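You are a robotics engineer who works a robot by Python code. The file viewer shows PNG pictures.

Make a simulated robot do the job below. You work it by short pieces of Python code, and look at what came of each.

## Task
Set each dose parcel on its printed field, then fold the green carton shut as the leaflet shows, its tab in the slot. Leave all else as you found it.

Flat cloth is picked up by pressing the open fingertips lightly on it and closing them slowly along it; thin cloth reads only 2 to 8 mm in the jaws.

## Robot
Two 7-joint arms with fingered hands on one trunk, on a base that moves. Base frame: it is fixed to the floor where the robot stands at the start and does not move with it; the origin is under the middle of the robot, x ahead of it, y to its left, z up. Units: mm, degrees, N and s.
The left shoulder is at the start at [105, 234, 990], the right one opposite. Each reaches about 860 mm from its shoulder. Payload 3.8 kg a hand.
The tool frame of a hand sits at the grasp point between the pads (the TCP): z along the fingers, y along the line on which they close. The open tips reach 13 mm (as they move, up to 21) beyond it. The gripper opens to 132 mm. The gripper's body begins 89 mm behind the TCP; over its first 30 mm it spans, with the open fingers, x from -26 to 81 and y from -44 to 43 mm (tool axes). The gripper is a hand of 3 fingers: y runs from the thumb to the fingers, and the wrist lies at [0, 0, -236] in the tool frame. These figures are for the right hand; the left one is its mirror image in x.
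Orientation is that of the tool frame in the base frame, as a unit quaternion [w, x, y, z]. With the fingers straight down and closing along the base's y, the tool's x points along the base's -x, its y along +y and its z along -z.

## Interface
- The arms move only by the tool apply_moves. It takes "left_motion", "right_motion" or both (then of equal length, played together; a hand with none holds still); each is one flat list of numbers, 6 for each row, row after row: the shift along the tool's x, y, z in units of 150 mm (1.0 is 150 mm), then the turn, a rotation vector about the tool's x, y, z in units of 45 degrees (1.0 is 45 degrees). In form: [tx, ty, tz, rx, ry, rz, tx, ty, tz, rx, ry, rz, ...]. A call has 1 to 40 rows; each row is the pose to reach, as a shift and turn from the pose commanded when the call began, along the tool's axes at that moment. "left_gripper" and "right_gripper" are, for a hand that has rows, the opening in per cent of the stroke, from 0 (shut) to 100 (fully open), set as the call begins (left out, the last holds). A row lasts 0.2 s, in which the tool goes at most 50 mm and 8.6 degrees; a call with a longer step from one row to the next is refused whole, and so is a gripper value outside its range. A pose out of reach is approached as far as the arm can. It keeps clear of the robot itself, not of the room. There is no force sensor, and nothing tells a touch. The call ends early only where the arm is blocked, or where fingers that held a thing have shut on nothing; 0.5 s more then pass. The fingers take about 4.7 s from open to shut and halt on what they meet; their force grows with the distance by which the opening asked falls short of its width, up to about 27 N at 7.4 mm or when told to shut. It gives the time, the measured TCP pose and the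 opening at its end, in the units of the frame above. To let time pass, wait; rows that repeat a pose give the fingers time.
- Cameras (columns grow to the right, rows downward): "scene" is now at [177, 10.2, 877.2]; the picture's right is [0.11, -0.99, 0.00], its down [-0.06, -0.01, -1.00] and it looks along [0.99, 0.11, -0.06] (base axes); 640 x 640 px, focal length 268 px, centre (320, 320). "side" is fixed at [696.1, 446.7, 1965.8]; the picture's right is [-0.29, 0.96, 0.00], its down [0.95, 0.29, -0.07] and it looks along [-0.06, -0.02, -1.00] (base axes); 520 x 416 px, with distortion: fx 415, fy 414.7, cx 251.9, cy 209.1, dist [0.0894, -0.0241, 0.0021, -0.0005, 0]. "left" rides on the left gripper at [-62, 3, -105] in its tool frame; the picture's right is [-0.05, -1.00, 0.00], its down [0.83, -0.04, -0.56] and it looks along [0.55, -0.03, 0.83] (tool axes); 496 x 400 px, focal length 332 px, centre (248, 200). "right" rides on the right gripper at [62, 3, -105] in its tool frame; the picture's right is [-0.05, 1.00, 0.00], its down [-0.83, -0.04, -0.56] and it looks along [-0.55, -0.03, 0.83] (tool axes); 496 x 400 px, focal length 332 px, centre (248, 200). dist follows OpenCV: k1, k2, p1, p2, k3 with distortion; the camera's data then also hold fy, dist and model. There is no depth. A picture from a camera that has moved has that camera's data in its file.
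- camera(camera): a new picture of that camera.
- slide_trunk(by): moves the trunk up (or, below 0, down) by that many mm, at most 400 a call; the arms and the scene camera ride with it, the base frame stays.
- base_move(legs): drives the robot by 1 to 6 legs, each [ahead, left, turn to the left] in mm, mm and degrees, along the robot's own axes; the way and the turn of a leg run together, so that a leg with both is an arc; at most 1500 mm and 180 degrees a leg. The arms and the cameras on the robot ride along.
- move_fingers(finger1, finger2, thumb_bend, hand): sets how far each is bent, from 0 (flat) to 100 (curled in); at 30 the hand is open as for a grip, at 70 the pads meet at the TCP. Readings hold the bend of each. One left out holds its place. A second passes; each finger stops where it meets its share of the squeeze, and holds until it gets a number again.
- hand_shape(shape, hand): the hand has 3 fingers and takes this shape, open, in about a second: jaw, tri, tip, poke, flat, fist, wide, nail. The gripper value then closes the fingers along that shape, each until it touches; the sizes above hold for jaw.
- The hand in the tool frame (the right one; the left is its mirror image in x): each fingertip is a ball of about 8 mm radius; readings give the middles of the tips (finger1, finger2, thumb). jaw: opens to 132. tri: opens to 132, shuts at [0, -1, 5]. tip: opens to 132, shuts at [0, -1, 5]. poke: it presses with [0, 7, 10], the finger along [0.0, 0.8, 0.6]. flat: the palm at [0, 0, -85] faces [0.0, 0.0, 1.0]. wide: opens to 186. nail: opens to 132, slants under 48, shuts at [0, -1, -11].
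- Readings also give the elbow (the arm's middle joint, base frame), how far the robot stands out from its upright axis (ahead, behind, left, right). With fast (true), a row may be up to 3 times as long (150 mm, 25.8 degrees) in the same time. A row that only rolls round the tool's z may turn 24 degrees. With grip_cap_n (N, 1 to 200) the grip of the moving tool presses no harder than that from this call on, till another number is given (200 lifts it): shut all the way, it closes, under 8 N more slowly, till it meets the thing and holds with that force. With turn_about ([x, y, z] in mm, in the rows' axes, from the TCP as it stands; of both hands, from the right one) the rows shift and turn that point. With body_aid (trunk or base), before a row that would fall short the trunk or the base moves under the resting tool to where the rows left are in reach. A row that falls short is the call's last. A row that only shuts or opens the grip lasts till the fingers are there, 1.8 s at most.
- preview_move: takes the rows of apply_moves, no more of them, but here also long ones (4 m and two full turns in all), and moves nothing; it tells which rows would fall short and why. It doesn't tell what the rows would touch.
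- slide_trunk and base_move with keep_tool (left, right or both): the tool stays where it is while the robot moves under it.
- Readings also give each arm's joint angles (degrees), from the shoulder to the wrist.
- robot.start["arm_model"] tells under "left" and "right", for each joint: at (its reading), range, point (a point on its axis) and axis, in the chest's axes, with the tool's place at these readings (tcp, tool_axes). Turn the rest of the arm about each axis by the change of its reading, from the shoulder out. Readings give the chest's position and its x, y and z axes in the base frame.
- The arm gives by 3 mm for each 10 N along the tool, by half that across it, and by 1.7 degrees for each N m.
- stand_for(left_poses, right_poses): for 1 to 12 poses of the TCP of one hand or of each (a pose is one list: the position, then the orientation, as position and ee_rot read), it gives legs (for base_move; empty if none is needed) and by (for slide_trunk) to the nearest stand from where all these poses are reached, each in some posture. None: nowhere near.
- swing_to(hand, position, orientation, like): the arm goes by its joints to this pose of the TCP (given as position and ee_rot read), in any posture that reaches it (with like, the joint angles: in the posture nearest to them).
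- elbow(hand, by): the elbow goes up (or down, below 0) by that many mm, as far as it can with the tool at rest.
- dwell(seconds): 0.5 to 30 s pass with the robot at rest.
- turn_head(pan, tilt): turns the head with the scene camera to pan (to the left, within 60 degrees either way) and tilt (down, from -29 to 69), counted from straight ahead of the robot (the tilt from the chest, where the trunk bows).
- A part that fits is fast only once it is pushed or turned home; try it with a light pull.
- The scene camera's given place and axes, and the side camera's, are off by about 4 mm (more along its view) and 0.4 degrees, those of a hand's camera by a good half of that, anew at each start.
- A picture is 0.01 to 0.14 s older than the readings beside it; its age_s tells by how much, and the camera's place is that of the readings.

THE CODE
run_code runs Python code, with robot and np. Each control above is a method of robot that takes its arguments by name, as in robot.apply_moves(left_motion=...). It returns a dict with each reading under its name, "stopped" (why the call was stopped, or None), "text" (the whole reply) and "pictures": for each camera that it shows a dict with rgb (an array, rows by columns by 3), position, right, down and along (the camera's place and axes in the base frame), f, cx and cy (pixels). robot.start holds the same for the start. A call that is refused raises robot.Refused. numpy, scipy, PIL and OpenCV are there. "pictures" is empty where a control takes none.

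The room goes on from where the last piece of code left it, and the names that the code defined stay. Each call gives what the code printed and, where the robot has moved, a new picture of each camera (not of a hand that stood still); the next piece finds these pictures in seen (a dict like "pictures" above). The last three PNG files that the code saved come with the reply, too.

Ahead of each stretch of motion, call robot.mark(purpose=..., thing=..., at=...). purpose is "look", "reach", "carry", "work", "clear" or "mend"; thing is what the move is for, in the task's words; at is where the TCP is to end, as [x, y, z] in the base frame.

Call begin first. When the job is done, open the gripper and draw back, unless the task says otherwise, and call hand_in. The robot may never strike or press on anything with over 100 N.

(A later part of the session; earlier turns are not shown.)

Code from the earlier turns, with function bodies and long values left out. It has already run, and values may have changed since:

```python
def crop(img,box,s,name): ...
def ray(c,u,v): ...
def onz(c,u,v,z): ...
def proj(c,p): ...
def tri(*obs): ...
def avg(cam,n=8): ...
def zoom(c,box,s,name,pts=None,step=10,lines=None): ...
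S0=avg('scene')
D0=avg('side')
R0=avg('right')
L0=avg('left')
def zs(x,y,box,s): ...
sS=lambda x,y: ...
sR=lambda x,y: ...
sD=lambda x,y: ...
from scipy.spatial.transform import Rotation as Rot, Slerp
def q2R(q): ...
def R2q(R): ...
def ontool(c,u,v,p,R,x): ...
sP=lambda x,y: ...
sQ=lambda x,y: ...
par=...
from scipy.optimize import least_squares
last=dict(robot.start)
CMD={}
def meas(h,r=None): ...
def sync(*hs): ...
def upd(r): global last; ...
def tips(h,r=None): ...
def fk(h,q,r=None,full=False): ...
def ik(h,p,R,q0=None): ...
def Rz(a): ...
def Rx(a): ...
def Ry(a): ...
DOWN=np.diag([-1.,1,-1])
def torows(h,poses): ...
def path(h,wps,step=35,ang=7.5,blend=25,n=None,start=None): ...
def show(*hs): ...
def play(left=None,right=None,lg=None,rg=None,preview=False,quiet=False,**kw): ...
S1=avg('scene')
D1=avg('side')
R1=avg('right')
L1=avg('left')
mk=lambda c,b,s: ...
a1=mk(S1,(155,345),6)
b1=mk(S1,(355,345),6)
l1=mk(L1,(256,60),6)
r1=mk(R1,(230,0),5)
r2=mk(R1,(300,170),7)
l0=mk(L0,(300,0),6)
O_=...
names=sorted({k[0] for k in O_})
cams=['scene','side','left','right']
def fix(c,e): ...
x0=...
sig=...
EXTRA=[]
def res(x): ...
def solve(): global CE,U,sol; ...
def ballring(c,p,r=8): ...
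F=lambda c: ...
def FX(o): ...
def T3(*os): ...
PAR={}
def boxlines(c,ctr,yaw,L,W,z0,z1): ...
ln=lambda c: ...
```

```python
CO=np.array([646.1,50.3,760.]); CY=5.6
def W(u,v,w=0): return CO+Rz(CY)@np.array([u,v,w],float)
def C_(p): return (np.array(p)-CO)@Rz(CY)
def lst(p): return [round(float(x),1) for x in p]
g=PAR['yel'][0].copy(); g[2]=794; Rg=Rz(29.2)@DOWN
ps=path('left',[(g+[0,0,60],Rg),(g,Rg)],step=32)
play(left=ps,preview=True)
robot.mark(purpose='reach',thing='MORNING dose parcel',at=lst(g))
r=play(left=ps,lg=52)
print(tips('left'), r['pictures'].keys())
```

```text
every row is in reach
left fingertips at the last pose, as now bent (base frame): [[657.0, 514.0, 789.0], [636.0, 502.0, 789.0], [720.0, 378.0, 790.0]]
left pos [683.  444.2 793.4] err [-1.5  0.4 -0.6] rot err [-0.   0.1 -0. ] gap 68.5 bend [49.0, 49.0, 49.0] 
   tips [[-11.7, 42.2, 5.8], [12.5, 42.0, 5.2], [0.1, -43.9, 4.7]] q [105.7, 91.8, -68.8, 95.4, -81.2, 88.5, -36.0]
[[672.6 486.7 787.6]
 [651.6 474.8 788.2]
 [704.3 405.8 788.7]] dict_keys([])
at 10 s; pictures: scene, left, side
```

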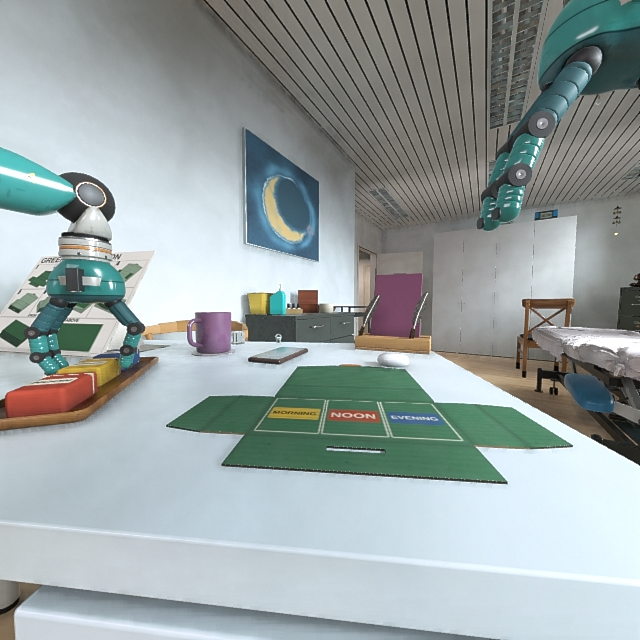

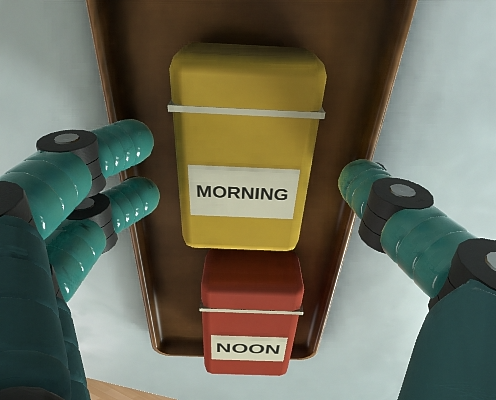

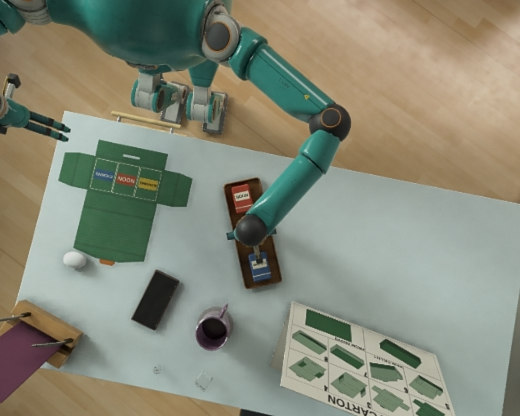

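```python
def cam(n,k=1):
    c=avg(n,k); c['name']=n; return c
Sj49=cam('scene',4); Lj49=cam('left',2); stj49=dict(last)
g[2]=787.5
robot.mark(purpose='reach',thing='MORNING dose parcel',at=lst(g))
r=play(left=[(g+[0,0,2],Rg)]+[(g,Rg)]*5,lg=0,grip_cap_n=8)
print(tips('left'),r['time_s'])
```

```text
left pos [683.3 443.4 787. ] err [-1.2 -0.4 -0.5] rot err [-0.   0.1 -0. ] gap 46.5 bend [56.0, 56.0, 56.0] 
   tips [[-11.9, 31.0, 4.7], [12.6, 31.2, 4.1], [0.4, -31.3, 3.9]] q [105.0, 91.8, -69.0, 95.6, -81.5, 87.5, -36.0]
[[678.6 476.3 782.3]
 [657.1 464.5 782.9]
 [698.2 415.9 783.1]] 11.7
at 12 s; pictures: scene, left, side
```

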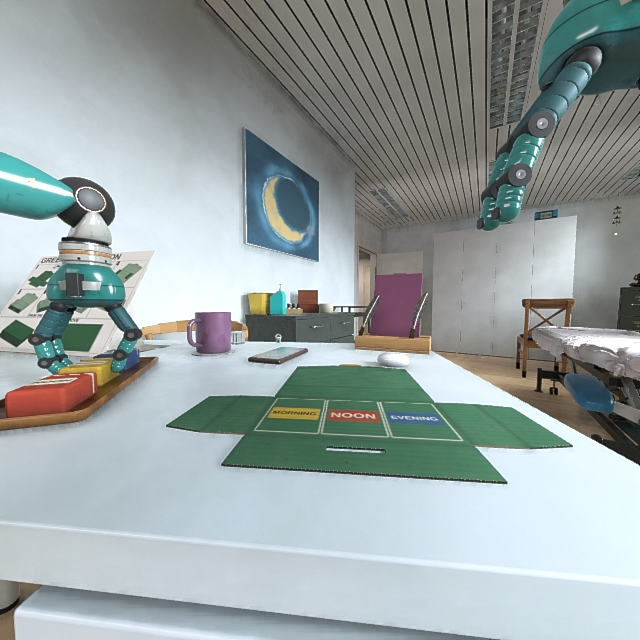

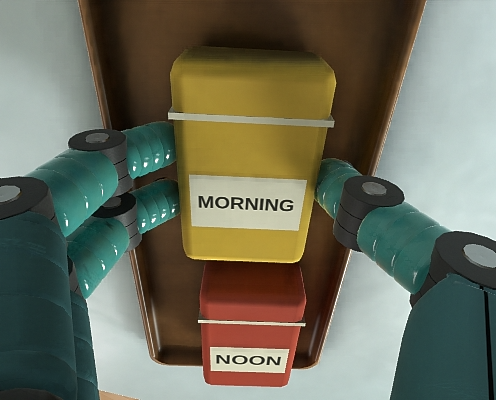

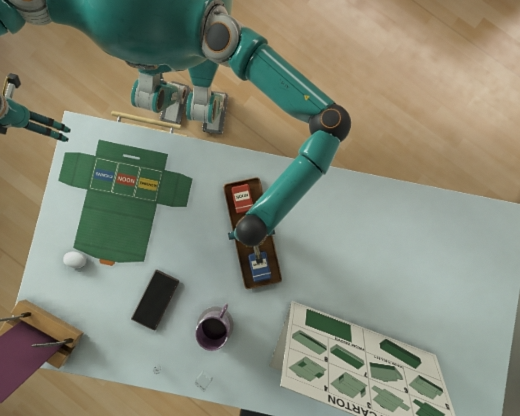

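```python
t=W(0,62.5,25.5); Rt=Rz(CY)@DOWN
ps=path('left',[(g+[0,0,55],Rg),(t+[0,0,50],Rt),(t+[0,0,3],Rt)],step=36)+[(t,Rt)]
robot.mark(purpose='carry',thing='MORNING dose parcel',at=lst(t))
r=play(left=ps)
S=cam('scene',4);L=cam('left',2)
zoom(S,(215,300,375,450),7,'a.png',lines=boxlines(S,W(0,62.5),CY,76,48,762,792)+[ballring(F(S),p) for p in tips('left')])
```

```text
left pos [638.3 112.3 783.7] err [-1.7 -0.2 -1.8] rot err [-0.3 -0.   0.1] gap 45.8 bend [56.0, 56.0, 56.0] 
   tips [[-11.9, 31.0, 4.7], [12.6, 31.2, 4.1], [0.4, -31.3, 3.9]] q [117.3, 54.3, -70.4, 112.0, -85.9, 92.2, -4.9]
at 15 s; pictures: scene, left, side, a.png
```

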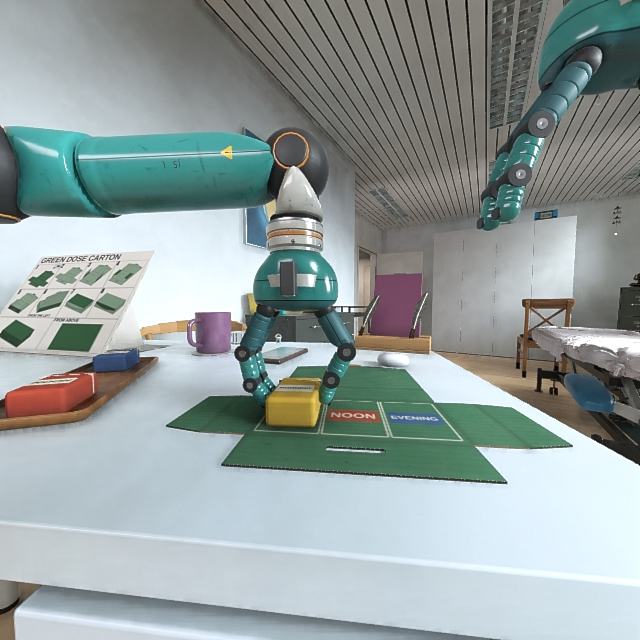

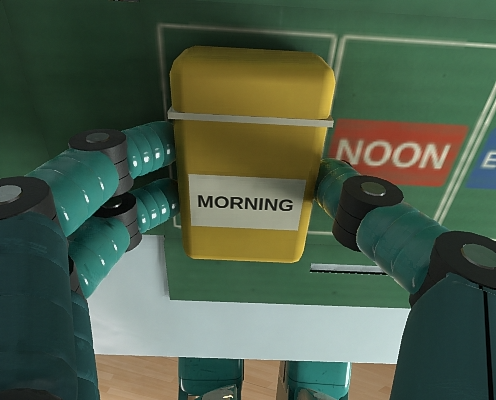

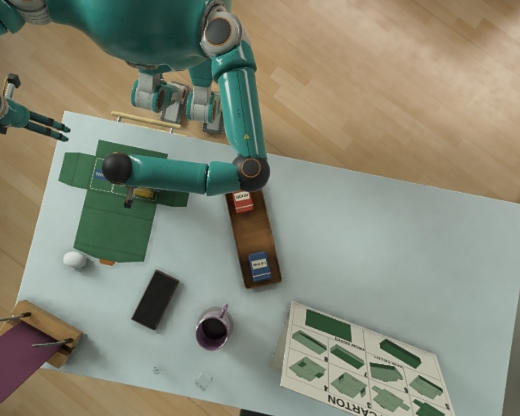

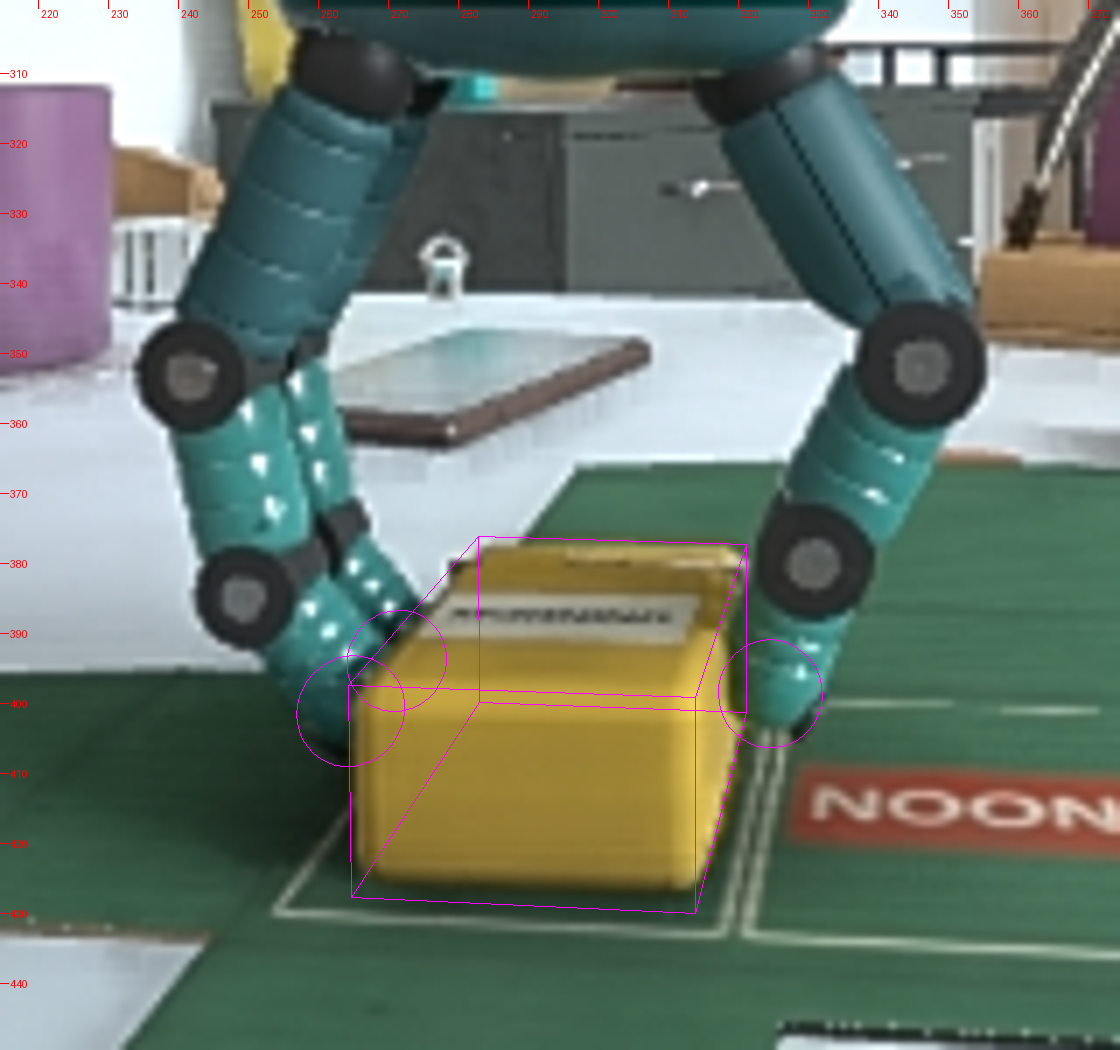

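```python
Sj56=S;Lj56=L;stj56=dict(last)
robot.mark(purpose='clear',thing='MORNING dose parcel',at=lst(t))
play(left=[(t,Rt)],lg=46,quiet=True)
g=PAR['red'][0].copy(); g[2]=789; Rg=Rz(29.3-90)@DOWN
ps=path('left',[(t+[0,0,60],Rz(-8)@Rt),(g+[0,0,55],Rg),(g+[1,0,0],Rg)],step=36,ang=8)
robot.mark(purpose='reach',thing='NOON dose parcel',at=lst(g))
r=play(left=ps,lg=74); print(tips('left'))
```

```text
left pos [601.5 389.2 788.6] err [-1.2 -0.4 -0.4] rot err [-0.2  0.1  0. ] gap 97.6 bend [41.0, 40.0, 41.0] 
   tips [[-11.4, 56.1, 6.2], [11.7, 56.9, 4.8], [-0.5, -56.8, 3.8]] q [96.8, 100.5, -60.4, 119.3, -79.8, 85.0, -110.8]
[[656.  406.7 782.2]
 [645.4 427.3 783.6]
 [552.2 360.9 785. ]]
at 19 s; pictures: scene, left, side
```

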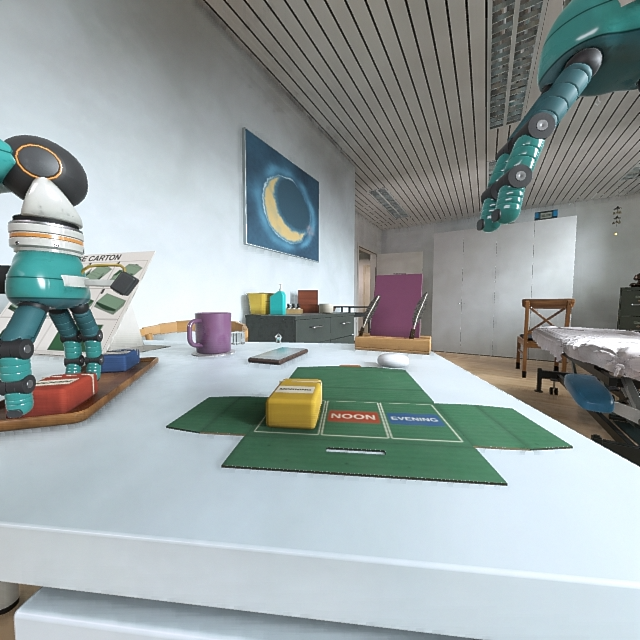

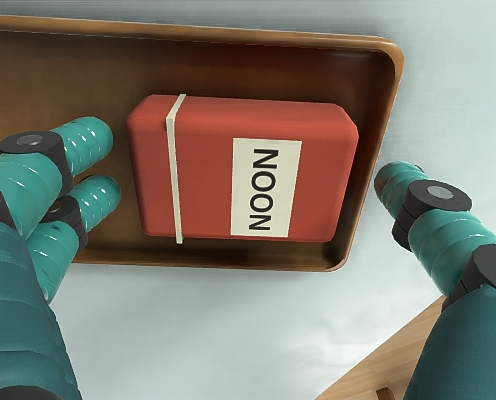

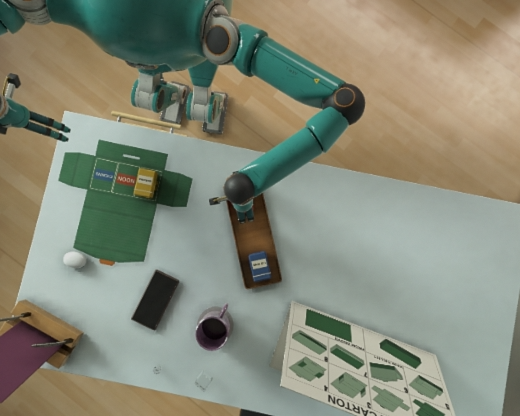

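```python
robot.mark(purpose='reach',thing='NOON dose parcel',at=lst(g))
r=play(left=[CMD['left']],lg=0,grip_cap_n=8)
assert 68<r['left_finger_gap']<80
t=W(0,0,27.5); Rt=Rz(CY-90)@DOWN
ps=path('left',[(g+[0,0,58],Rg),(t+[0,0,58],Rt),(t+[0,0,3],Rt)],step=36,blend=20)+[(t,Rt)]
robot.mark(purpose='carry',thing='NOON dose parcel',at=lst(t))
r=play(left=ps)
S=cam('scene',4)
print(S['position'],S1['position'])
zoom(S,(255,330,415,490),7,'a.png',lines=boxlines(S,W(0,0),CY,76,48,762,792)+[ballring(F(S),p) for p in tips('left')])
```

```text
left pos [601.5 389.2 788.6] err [-1.2 -0.4 -0.4] rot err [-0.3  0.   0.2] gap 73.1 bend [49.0, 49.0, 47.0] 
   tips [[-11.4, 42.4, 5.0], [12.5, 43.1, 4.8], [-0.3, -47.6, 4.0]] q [96.8, 100.5, -60.4, 119.3, -79.9, 84.9, -110.8]
left pos [644.7  49.  786.7] err [-1.4 -1.3 -0.8] rot err [-0.3  0.1  0.2] gap 73.1 bend [49.0, 49.0, 47.0] 
   tips [[-12.1, 43.3, 5.8], [12.5, 43.1, 4.8], [-0.3, -47.6, 4.0]] q [118.2, 42.8, -68.7, 104.3, -88.0, 95.1, -91.4]
[358.3  33.1 877.8] [358.8  33.2 877.2]
at 25 s; pictures: scene, left, side, a.png
```

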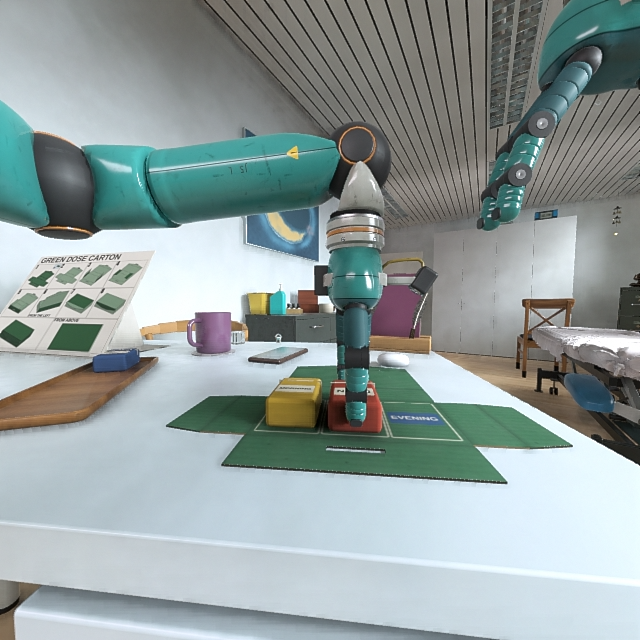

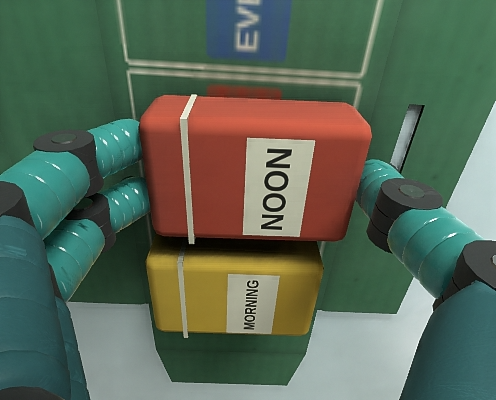

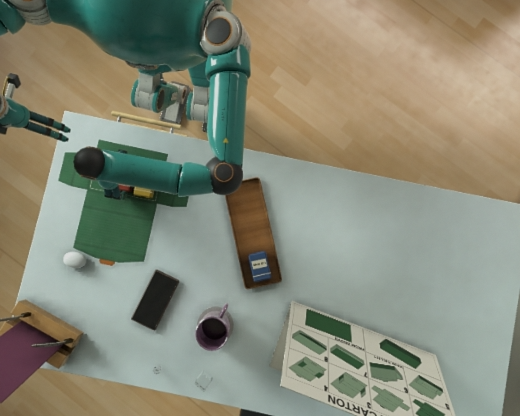

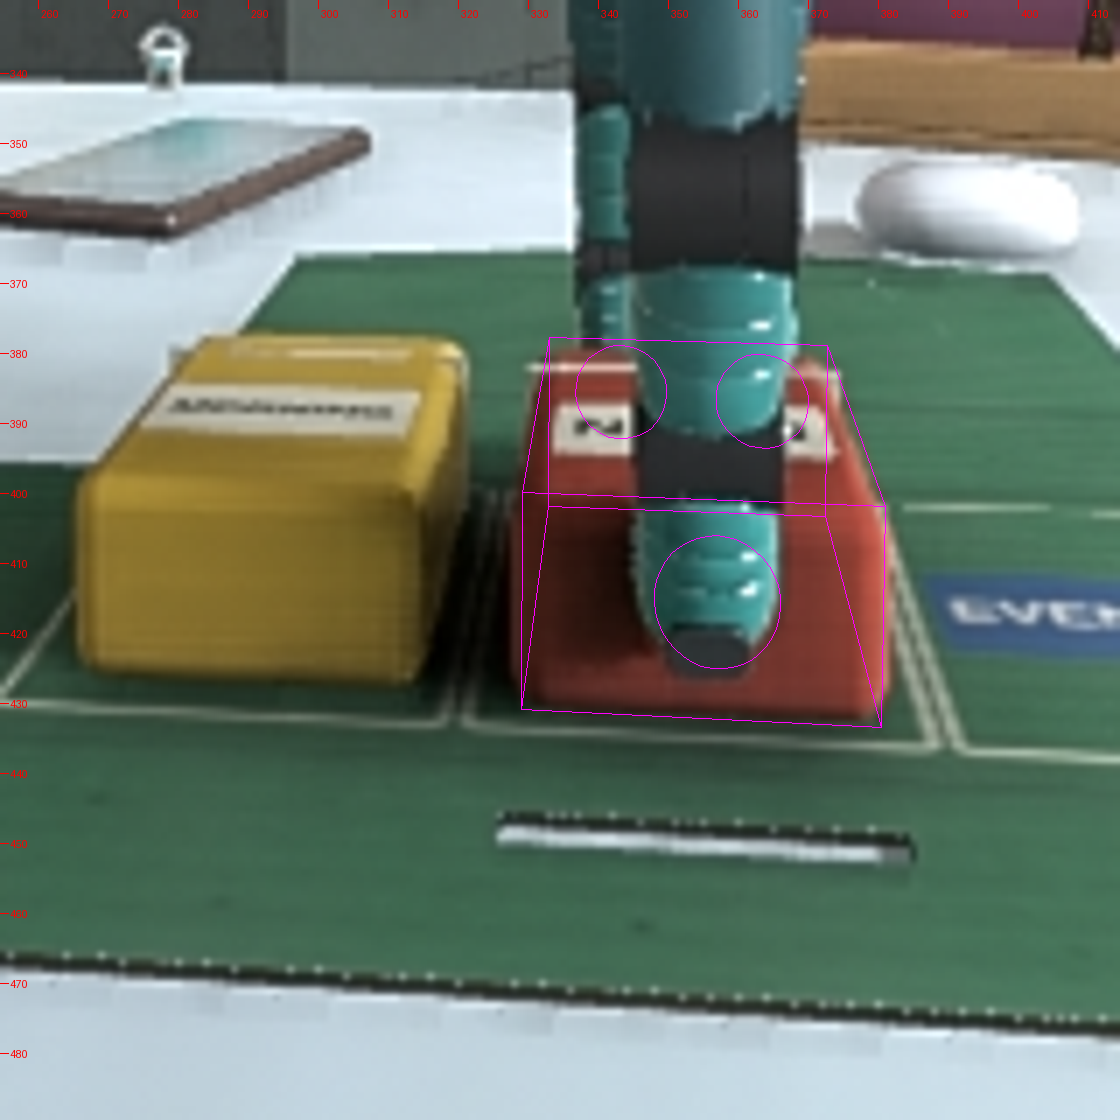

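```python
t=W(3,0.7,26.2)
robot.mark(purpose='carry',thing='NOON dose parcel',at=lst(t))
play(left=[(t+[0,0,1.3],Rt),(t,Rt)])
Lred=cam('left',2)
robot.mark(purpose='clear',thing='NOON dose parcel',at=lst(t))
play(left=[(t,Rt)],lg=68,quiet=True)
g=PAR['blue'][0].copy(); g[2]=789; Rg=Rz(29.1-90)@DOWN
ps=path('left',[(t+[0,0,60],Rt),(g+[0,0,55],Rg),(g+[1,0,0],Rg)],step=38,ang=8)
robot.mark(purpose='reach',thing='EVENING dose parcel',at=lst(g))
r=play(left=ps,lg=74); print(tips('left'))
```

```text
left pos [648.5  50.5 787. ] err [-0.5 -0.8  0.8] rot err [-0.5  0.1  0.2] gap 73.1 bend [49.0, 49.0, 47.0] 
   tips [[-12.1, 43.3, 5.8], [12.5, 43.1, 4.8], [-0.3, -47.6, 4.0]] q [118.1, 42.9, -68.7, 103.6, -88.1, 95.0, -92.1]
left pos [767.4 491.6 788.9] err [-2.9 -0.2 -0.1] rot err [-0.1  0.2 -0. ] gap 95.9 bend [40.0, 41.0, 42.0] 
   tips [[-11.0, 57.0, 6.3], [11.9, 56.6, 6.4], [0.9, -58.4, 4.4]] q [106.4, 76.5, -64.5, 63.7, -88.1, 93.9, -143.3]
[[822.5 509.7 782.3]
 [811.1 529.5 782.2]
 [715.9 464.  784.8]]
at 31 s; pictures: scene, left, side
```

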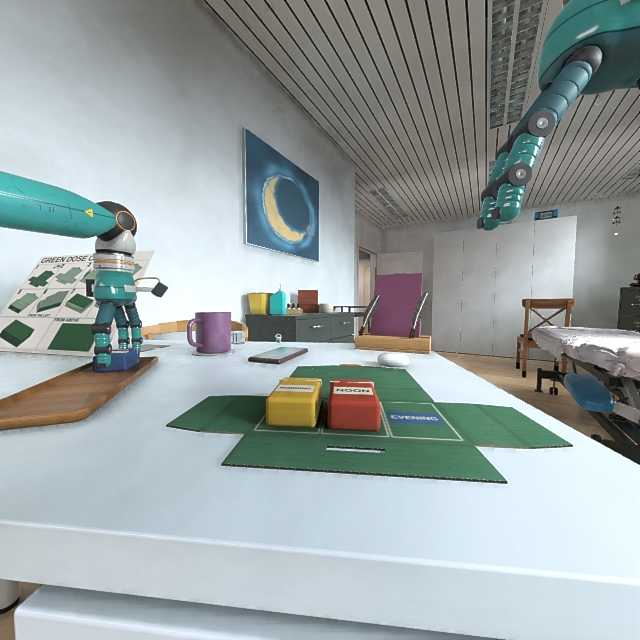

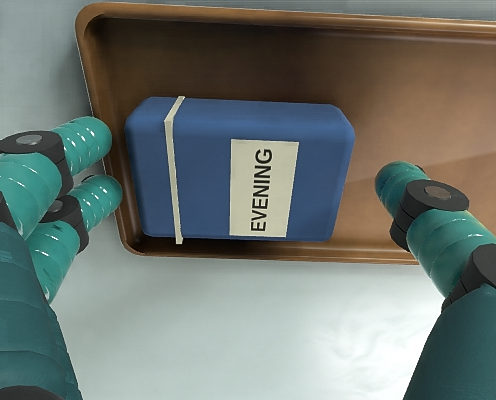

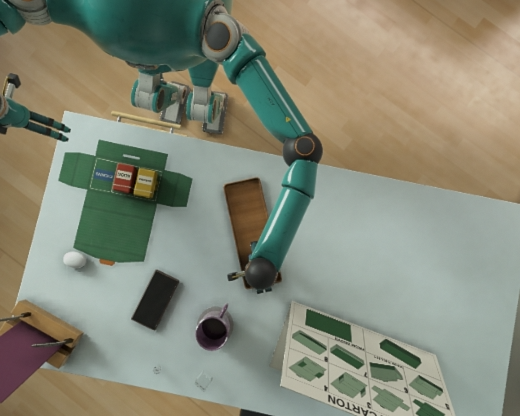

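```python
robot.mark(purpose='reach',thing='EVENING dose parcel',at=lst(g))
r=play(left=[CMD['left']],lg=0,grip_cap_n=8)
assert 68<r['left_finger_gap']<80
t=W(3.2,-61.8,26.5); Rt=Rz(CY-90)@DOWN
ps=path('left',[(g+[0,0,58],Rg),(t+[0,0,58],Rt),(t+[0,0,3],Rt)],step=38,blend=20)+[(t,Rt)]
play(left=ps,preview=True)
```

```text
left pos [767.3 491.6 789.1] err [-3.  -0.2  0.1] rot err [-0.1  0.2 -0. ] gap 72.8 bend [48.0, 48.0, 48.0] 
   tips [[-11.5, 43.9, 4.5], [12.0, 43.9, 5.2], [-0.2, -46.8, 3.9]] q [106.5, 76.6, -64.5, 63.7, -88.1, 93.9, -143.3]
every row is in reach
left fingertips at the last pose, as now bent (base frame): [[699.0, -19.0, 781.0], [697.0, 5.0, 781.0], [607.0, -16.0, 782.0]]
at 33 s; pictures: scene, left, side
```

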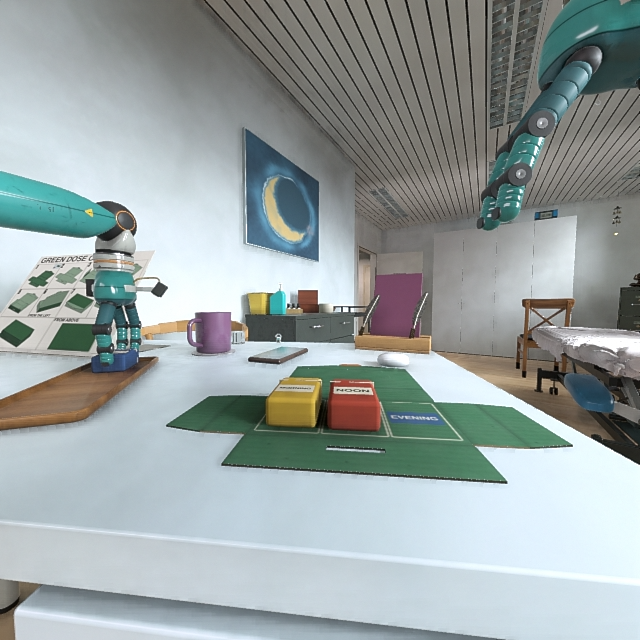

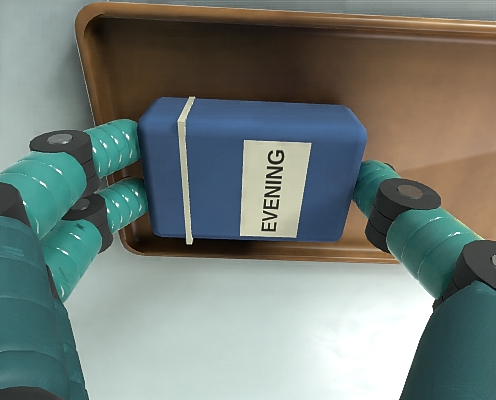

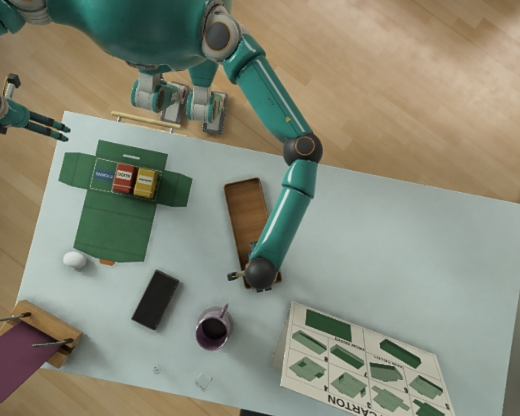

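```python
def Rc(yaw=0,fwd=0,side=0):
    """tool orientation in the carton's frame: yaw about the tool axis, then fingers leaning forward (+u) and to the left (+v)"""
    return Rz(CY)@Rx(side)@Ry(-fwd)@Rz(yaw)@DOWN
for f in(12,16,20,25):
    print(f,ik('right',W(256,0,16),Rc(90,f,0)))
for y,f,s in[(-90,25,25),(0,25,25),(-45,25,25),(-90,20,30)]:
    print(y,f,s,ik('left',W(222,48,15),Rc(y,f,s)))
pr=path('right',[(W(70,-215,170),Rc(90,20,0))],n=len(ps))
play(left=ps,right=pr,preview=True)
robot.mark(purpose='carry',thing='EVENING dose parcel',at=lst(t))
r=play(left=ps,right=pr)
S=cam('scene',4)
zoom(S,(315,330,475,490),7,'a.png',lines=boxlines(S,W(0,-62.5),CY,76,48,762,792)+boxlines(S,W(0,0),CY,76,48,762,792))
```

```text
12 (array([ 125.6,   18.4,  -74.6,   29.5,   82.2,  -82.1, -142.1]), 0.03212295315020686)
16 (array([ 124.3,   23.7,  -75.7,   42.2,   79.3,  -79.6, -134.4]), 0.01704488248169003)
20 (array([ 123.6,   27.2,  -77.1,   50.9,   76.3,  -77.1, -128.4]), 0.012207975765037876)
25 (array([ 123.2,   30.5,  -79.2,   59.4,   72.2,  -74. , -121.6]), 0.00912075230033149)
-90 25 25 (array([ 122.8,   28.6,  -81.6,   65.5, -119.9,   95.1, -121.4]), 0.0019767721403743744)
0 25 25 (array([ 116.5,   26.9,  -69.4,   65.5, -131. ,  101.1,  -35.7]), 0.0044923021416268)
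-45 25 25 (array([ 120. ,   28. ,  -76.3,   65.5, -124.7,   97.8,  -78.1]), 0.003117186530103411)
-90 20 30 (array([ 124.9,   22.3,  -84.4,   53.5, -116.5,   97.9, -127.3]), 0.002814732222521743)
every row is in reach
left fingertips at the last pose, as now bent (base frame): [[699.0, -19.0, 781.0], [697.0, 5.0, 781.0], [607.0, -16.0, 782.0]]
right fingertips at the last pose, as now bent (base frame): [[670.0, -177.0, 900.0], [667.0, -153.0, 900.0], [807.0, -152.0, 952.0]]
left pos [654.3 -12.8 787.3] err [-1.  -1.9  0.8] rot err [-0.2  0.2  0.4] gap 72.7 bend [48.0, 49.0, 48.0] 
   tips [[-11.5, 43.9, 4.5], [11.9, 42.9, 4.2], [-0.2, -46.8, 3.9]] q [121.4, 32.2, -70.3, 93.8, -88.9, 94.9, -90.8]
right pos [ 737.  -159.5  928.7] err [ 0.3 -2.7 -1.3] rot err [-0.  -0.3 -0.2] gap 131.9 bend [30.0, 30.0, 30.0] 
   tips [[12.2, 73.8, 5.1], [-12.5, 74.1, 4.9], [-0.2, -75.8, 3.9]] q [124.2, 80.3, -61.8, 114.5, 92.2, -94.7, -117.1]
at 37 s; pictures: scene, right, left, side, a.png
```

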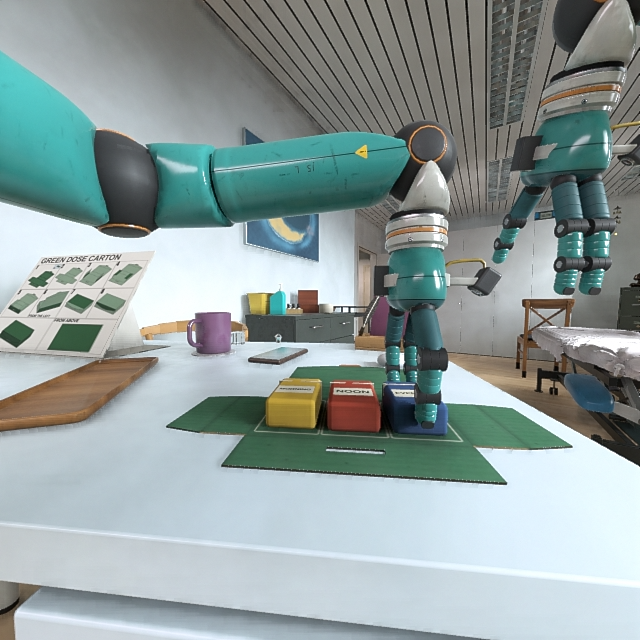

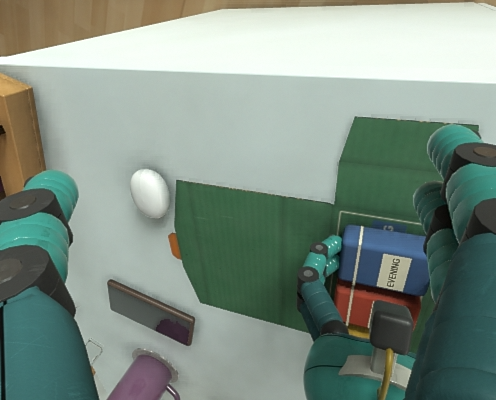

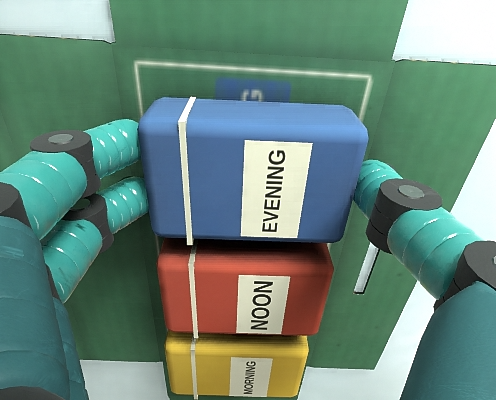

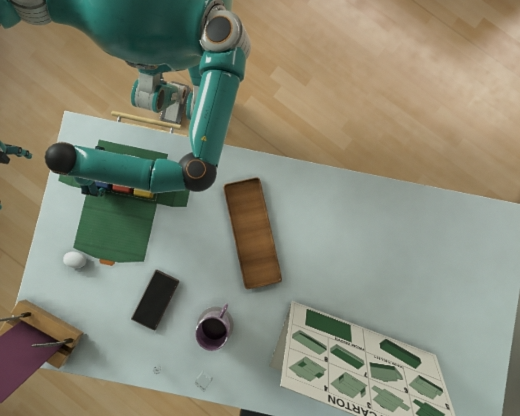

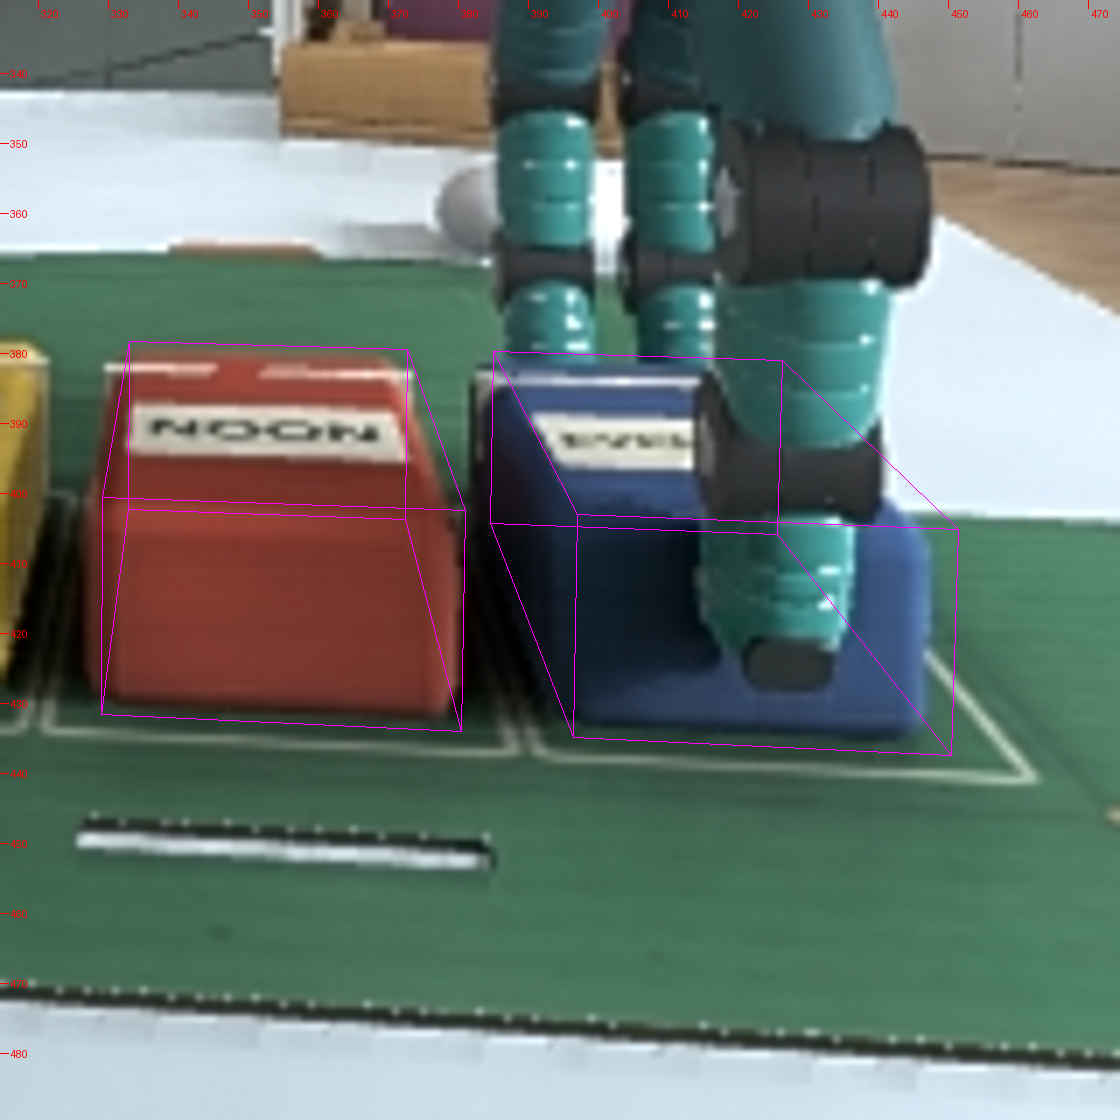

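```python
Lblue=cam('left',2);Rb=cam('right',4)
robot.mark(purpose='clear',thing='EVENING dose parcel',at=lst(t))
play(left=[(t,Rt)],lg=68,quiet=True)
Rh=Rc(0,18,33); ph=W(222,60,75)
ps=path('left',[(t+[0,0,55],Rz(6)@Rt),(ph,Rh)],step=36,ang=8)
play(left=ps,preview=True)
robot.mark(purpose='reach',thing="green carton's lid flap",at=lst(ph))
play(left=ps)
robot.mark(purpose='reach',thing="green carton's tab",at=lst(W(256,0,16)))
r=upd(robot.hand_shape(shape='poke',hand='right')); show('right')
S=cam('scene',4);R=cam('right',2)
zoom(S,(480,140,640,320),6,'a.png',lines=[ballring(F(S),p) for p in tips('right')])
```

```text
every row is in reach
left fingertips at the last pose, as now bent (base frame): [[868.0, 178.0, 863.0], [845.0, 179.0, 857.0], [865.0, 89.0, 802.0]]
left pos [859.7 131.1 835.1] err [-1.5 -0.6  0.1] rot err [0.  0.3 0.2] gap 89.8 bend [43.0, 43.0, 43.0] 
   tips [[-11.9, 52.9, 4.8], [12.5, 53.2, 5.0], [0.7, -53.6, 4.3]] q [130.9, 22.3, -85.7, 49.6, -112.2, 103.0, -42.7]
right pos [ 736.9 -159.5  928.6] err [ 0.2 -2.7 -1.4] rot err [-0.1 -0.2 -0.3] gap 0.1 bend [73.0, 73.0, 100.0] 
   tips [[12.0, 15.1, -18.5], [-11.4, 15.0, -18.3], [0.6, 25.2, -15.0]] q [124.2, 80.3, -61.8, 114.5, 92.2, -94.8, -117.0]
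at 43 s; pictures: scene, right, left, side, a.png
```

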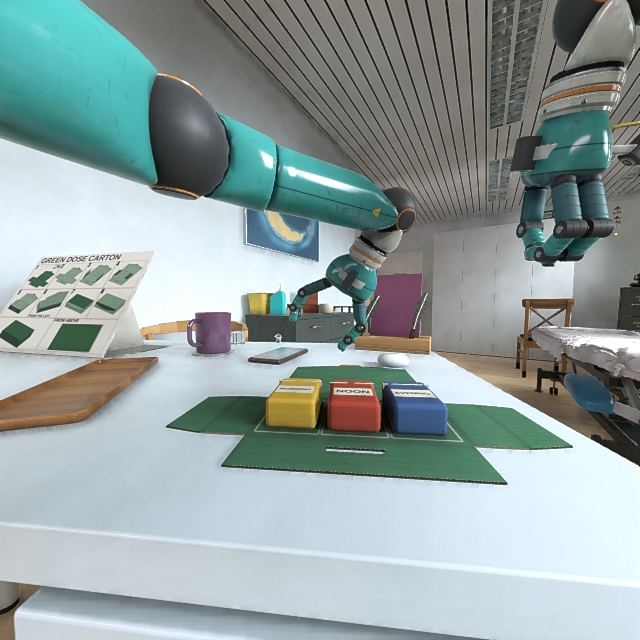

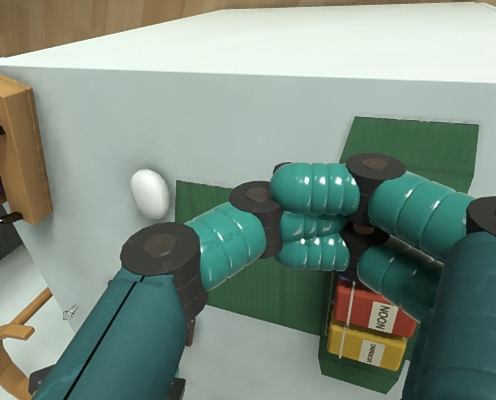

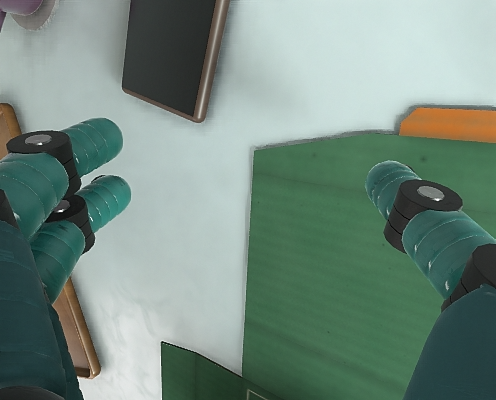

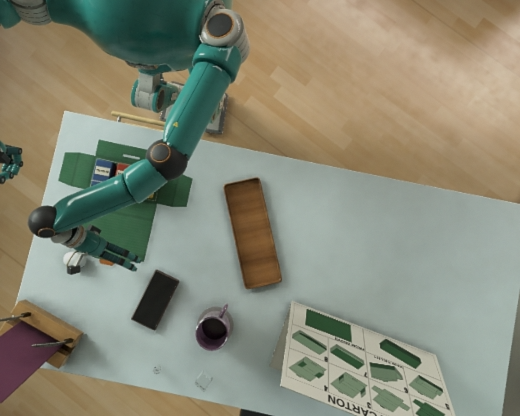

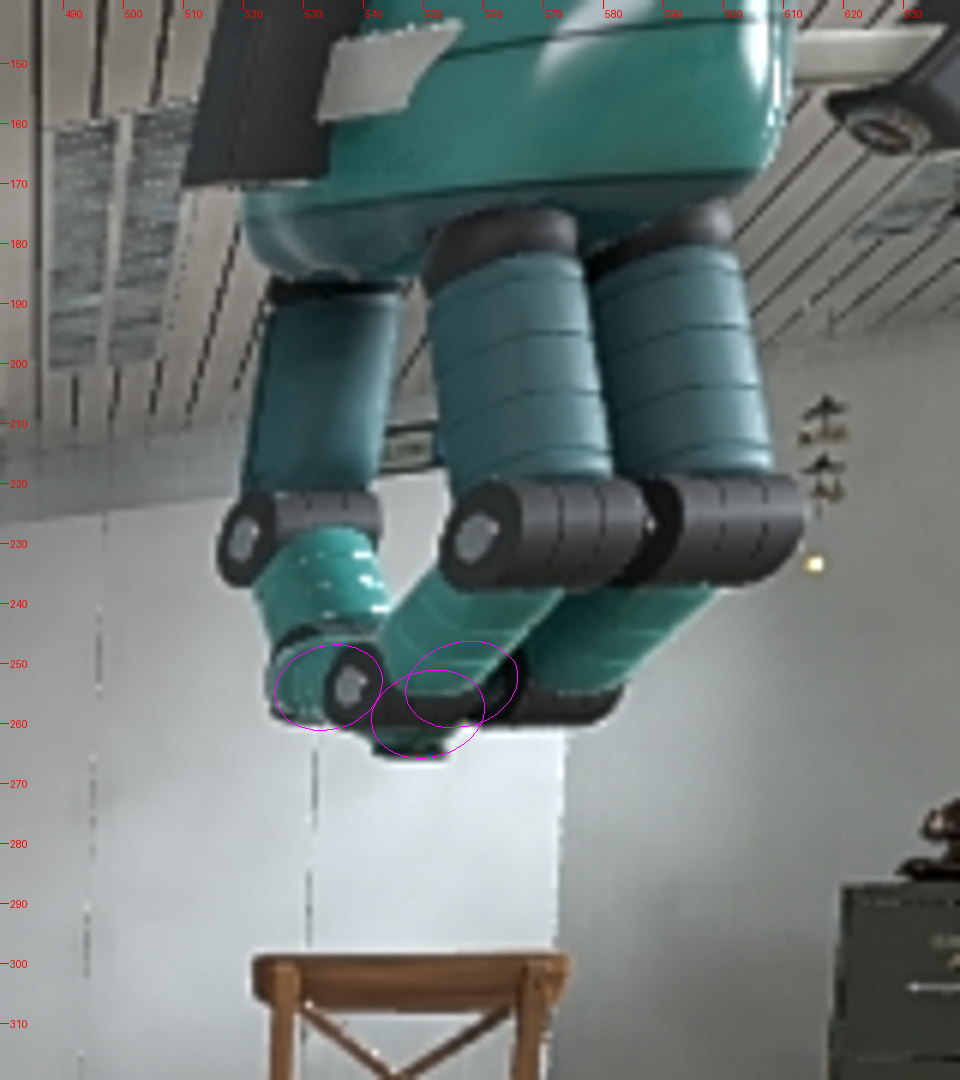

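```python
r=robot.camera(camera='right'); print(r['text']); print(r.keys())
zoom(R,(100,130,496,330),3,'a.png',lines=[ballring(F(R),p) for p in tips('right')],step=20)
p_,R_=meas('right')
for n,(u,v),xx in [('Tpip',(153,244),11),('Tdip',(253,192),10),('Fdip',(373,162),21),('Fpip',(496,207),22)]:
    print(n,ontool(F(R),u,v,p_,R_,xx))
p_,R_=meas('left',stj56)
for n,(x,y),xx in [('Tpip',(921,368),11),('Tdip',(814,564),10),('Fpip',(188,377),22),('Fdip',(243,598),21),('Tmcp',(762,55),0),('Fmcp',(352,62),12)]:
    print(n,ontool(F(Sj56),*zs(x,y,(215,300),7),p_,R_,xx))
```

```text
taken
dict_keys(['stopped', 'text', 'taken', 'pictures'])
Tpip [ 11.  -20.7 -44.1]
Tdip [ 10.    3.4 -21.5]
Fdip [ 21.   35.  -26.6]
Fpip [ 22.   52.1 -49.5]
Tpip [ 11.  -54.3 -49. ]
Tdip [ 10.  -38.6 -19.3]
Fpip [ 22.   51.8 -48.2]
Fdip [ 21.   44.5 -15.4]
Tmcp [  0.  -30.2 -94.5]
Fmcp [ 12.   29.7 -93.7]
at 43 s; pictures: a.png
```

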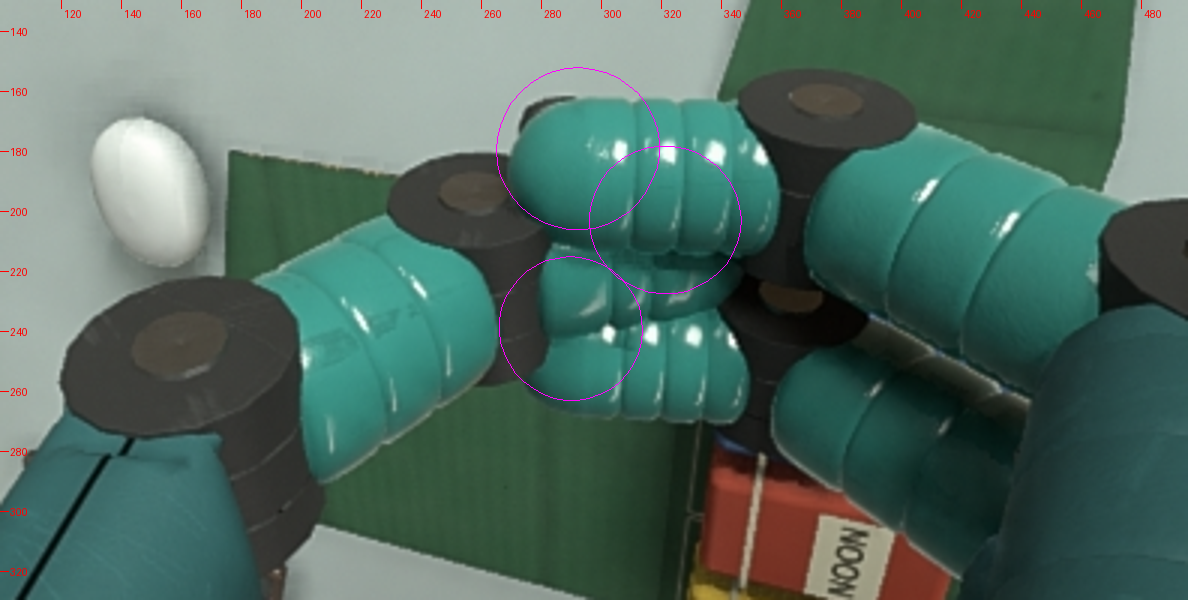

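```python
Ltab=cam('left',4)
Rh=Rc(0,18,-35); ph=W(225,70,70)
ps=path('left',[(ph,Rh)],step=36,ang=8)
play(left=ps,preview=True)
robot.mark(purpose='mend',thing="green carton's lid flap",at=lst(ph))
play(left=ps,lg=10); show('right')
print(C_(tips('left')))
zoom(Ltab,(240,80,496,200),5,'a.png',pts=proj(F(Ltab),[W(*U['lid'],2),W(*U['tab'],2),W(*U['tab0'],2),W(*U['c2'],2)]))
zoom(Rb,(150,100,370,320),5,'b.png',pts=proj(F(Rb),[W(U[k][0],s*U[k][1],2) for k in U for s in(1,-1)]))
```

```text
every row is in reach
left fingertips at the last pose, as now bent (base frame): [[871.0, 186.0, 799.0], [848.0, 179.0, 792.0], [868.0, 96.0, 858.0]]
left pos [861.2 142.2 830. ] err [-2.   0.3  0. ] rot err [ 0.1 -0.1  0.3] gap 14.6 bend [66.0, 66.0, 65.0] 
   tips [[-12.0, 13.6, 5.6], [12.5, 14.0, 3.8], [0.1, -16.3, 4.0]] q [104.2, 57.3, -53.4, 81.3, -88.4, 63.7, -38.8]
right pos [ 736.8 -159.4  928.6] err [ 0.1 -2.6 -1.4] rot err [-0.1 -0.2 -0.3] gap 0.1 bend [72.0, 72.0, 100.0] 
   tips [[12.0, 18.0, -21.3], [-11.9, 17.8, -20.9], [-0.1, 27.5, -20.1]] q [124.2, 80.4, -61.8, 114.5, 92.2, -94.7, -117.0]
[[236.1  80.8  60.9]
 [212.3  77.6  55.8]
 [224.3  54.9  76.2]]
at 46 s; pictures: scene, left, side, a.png, b.png
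```

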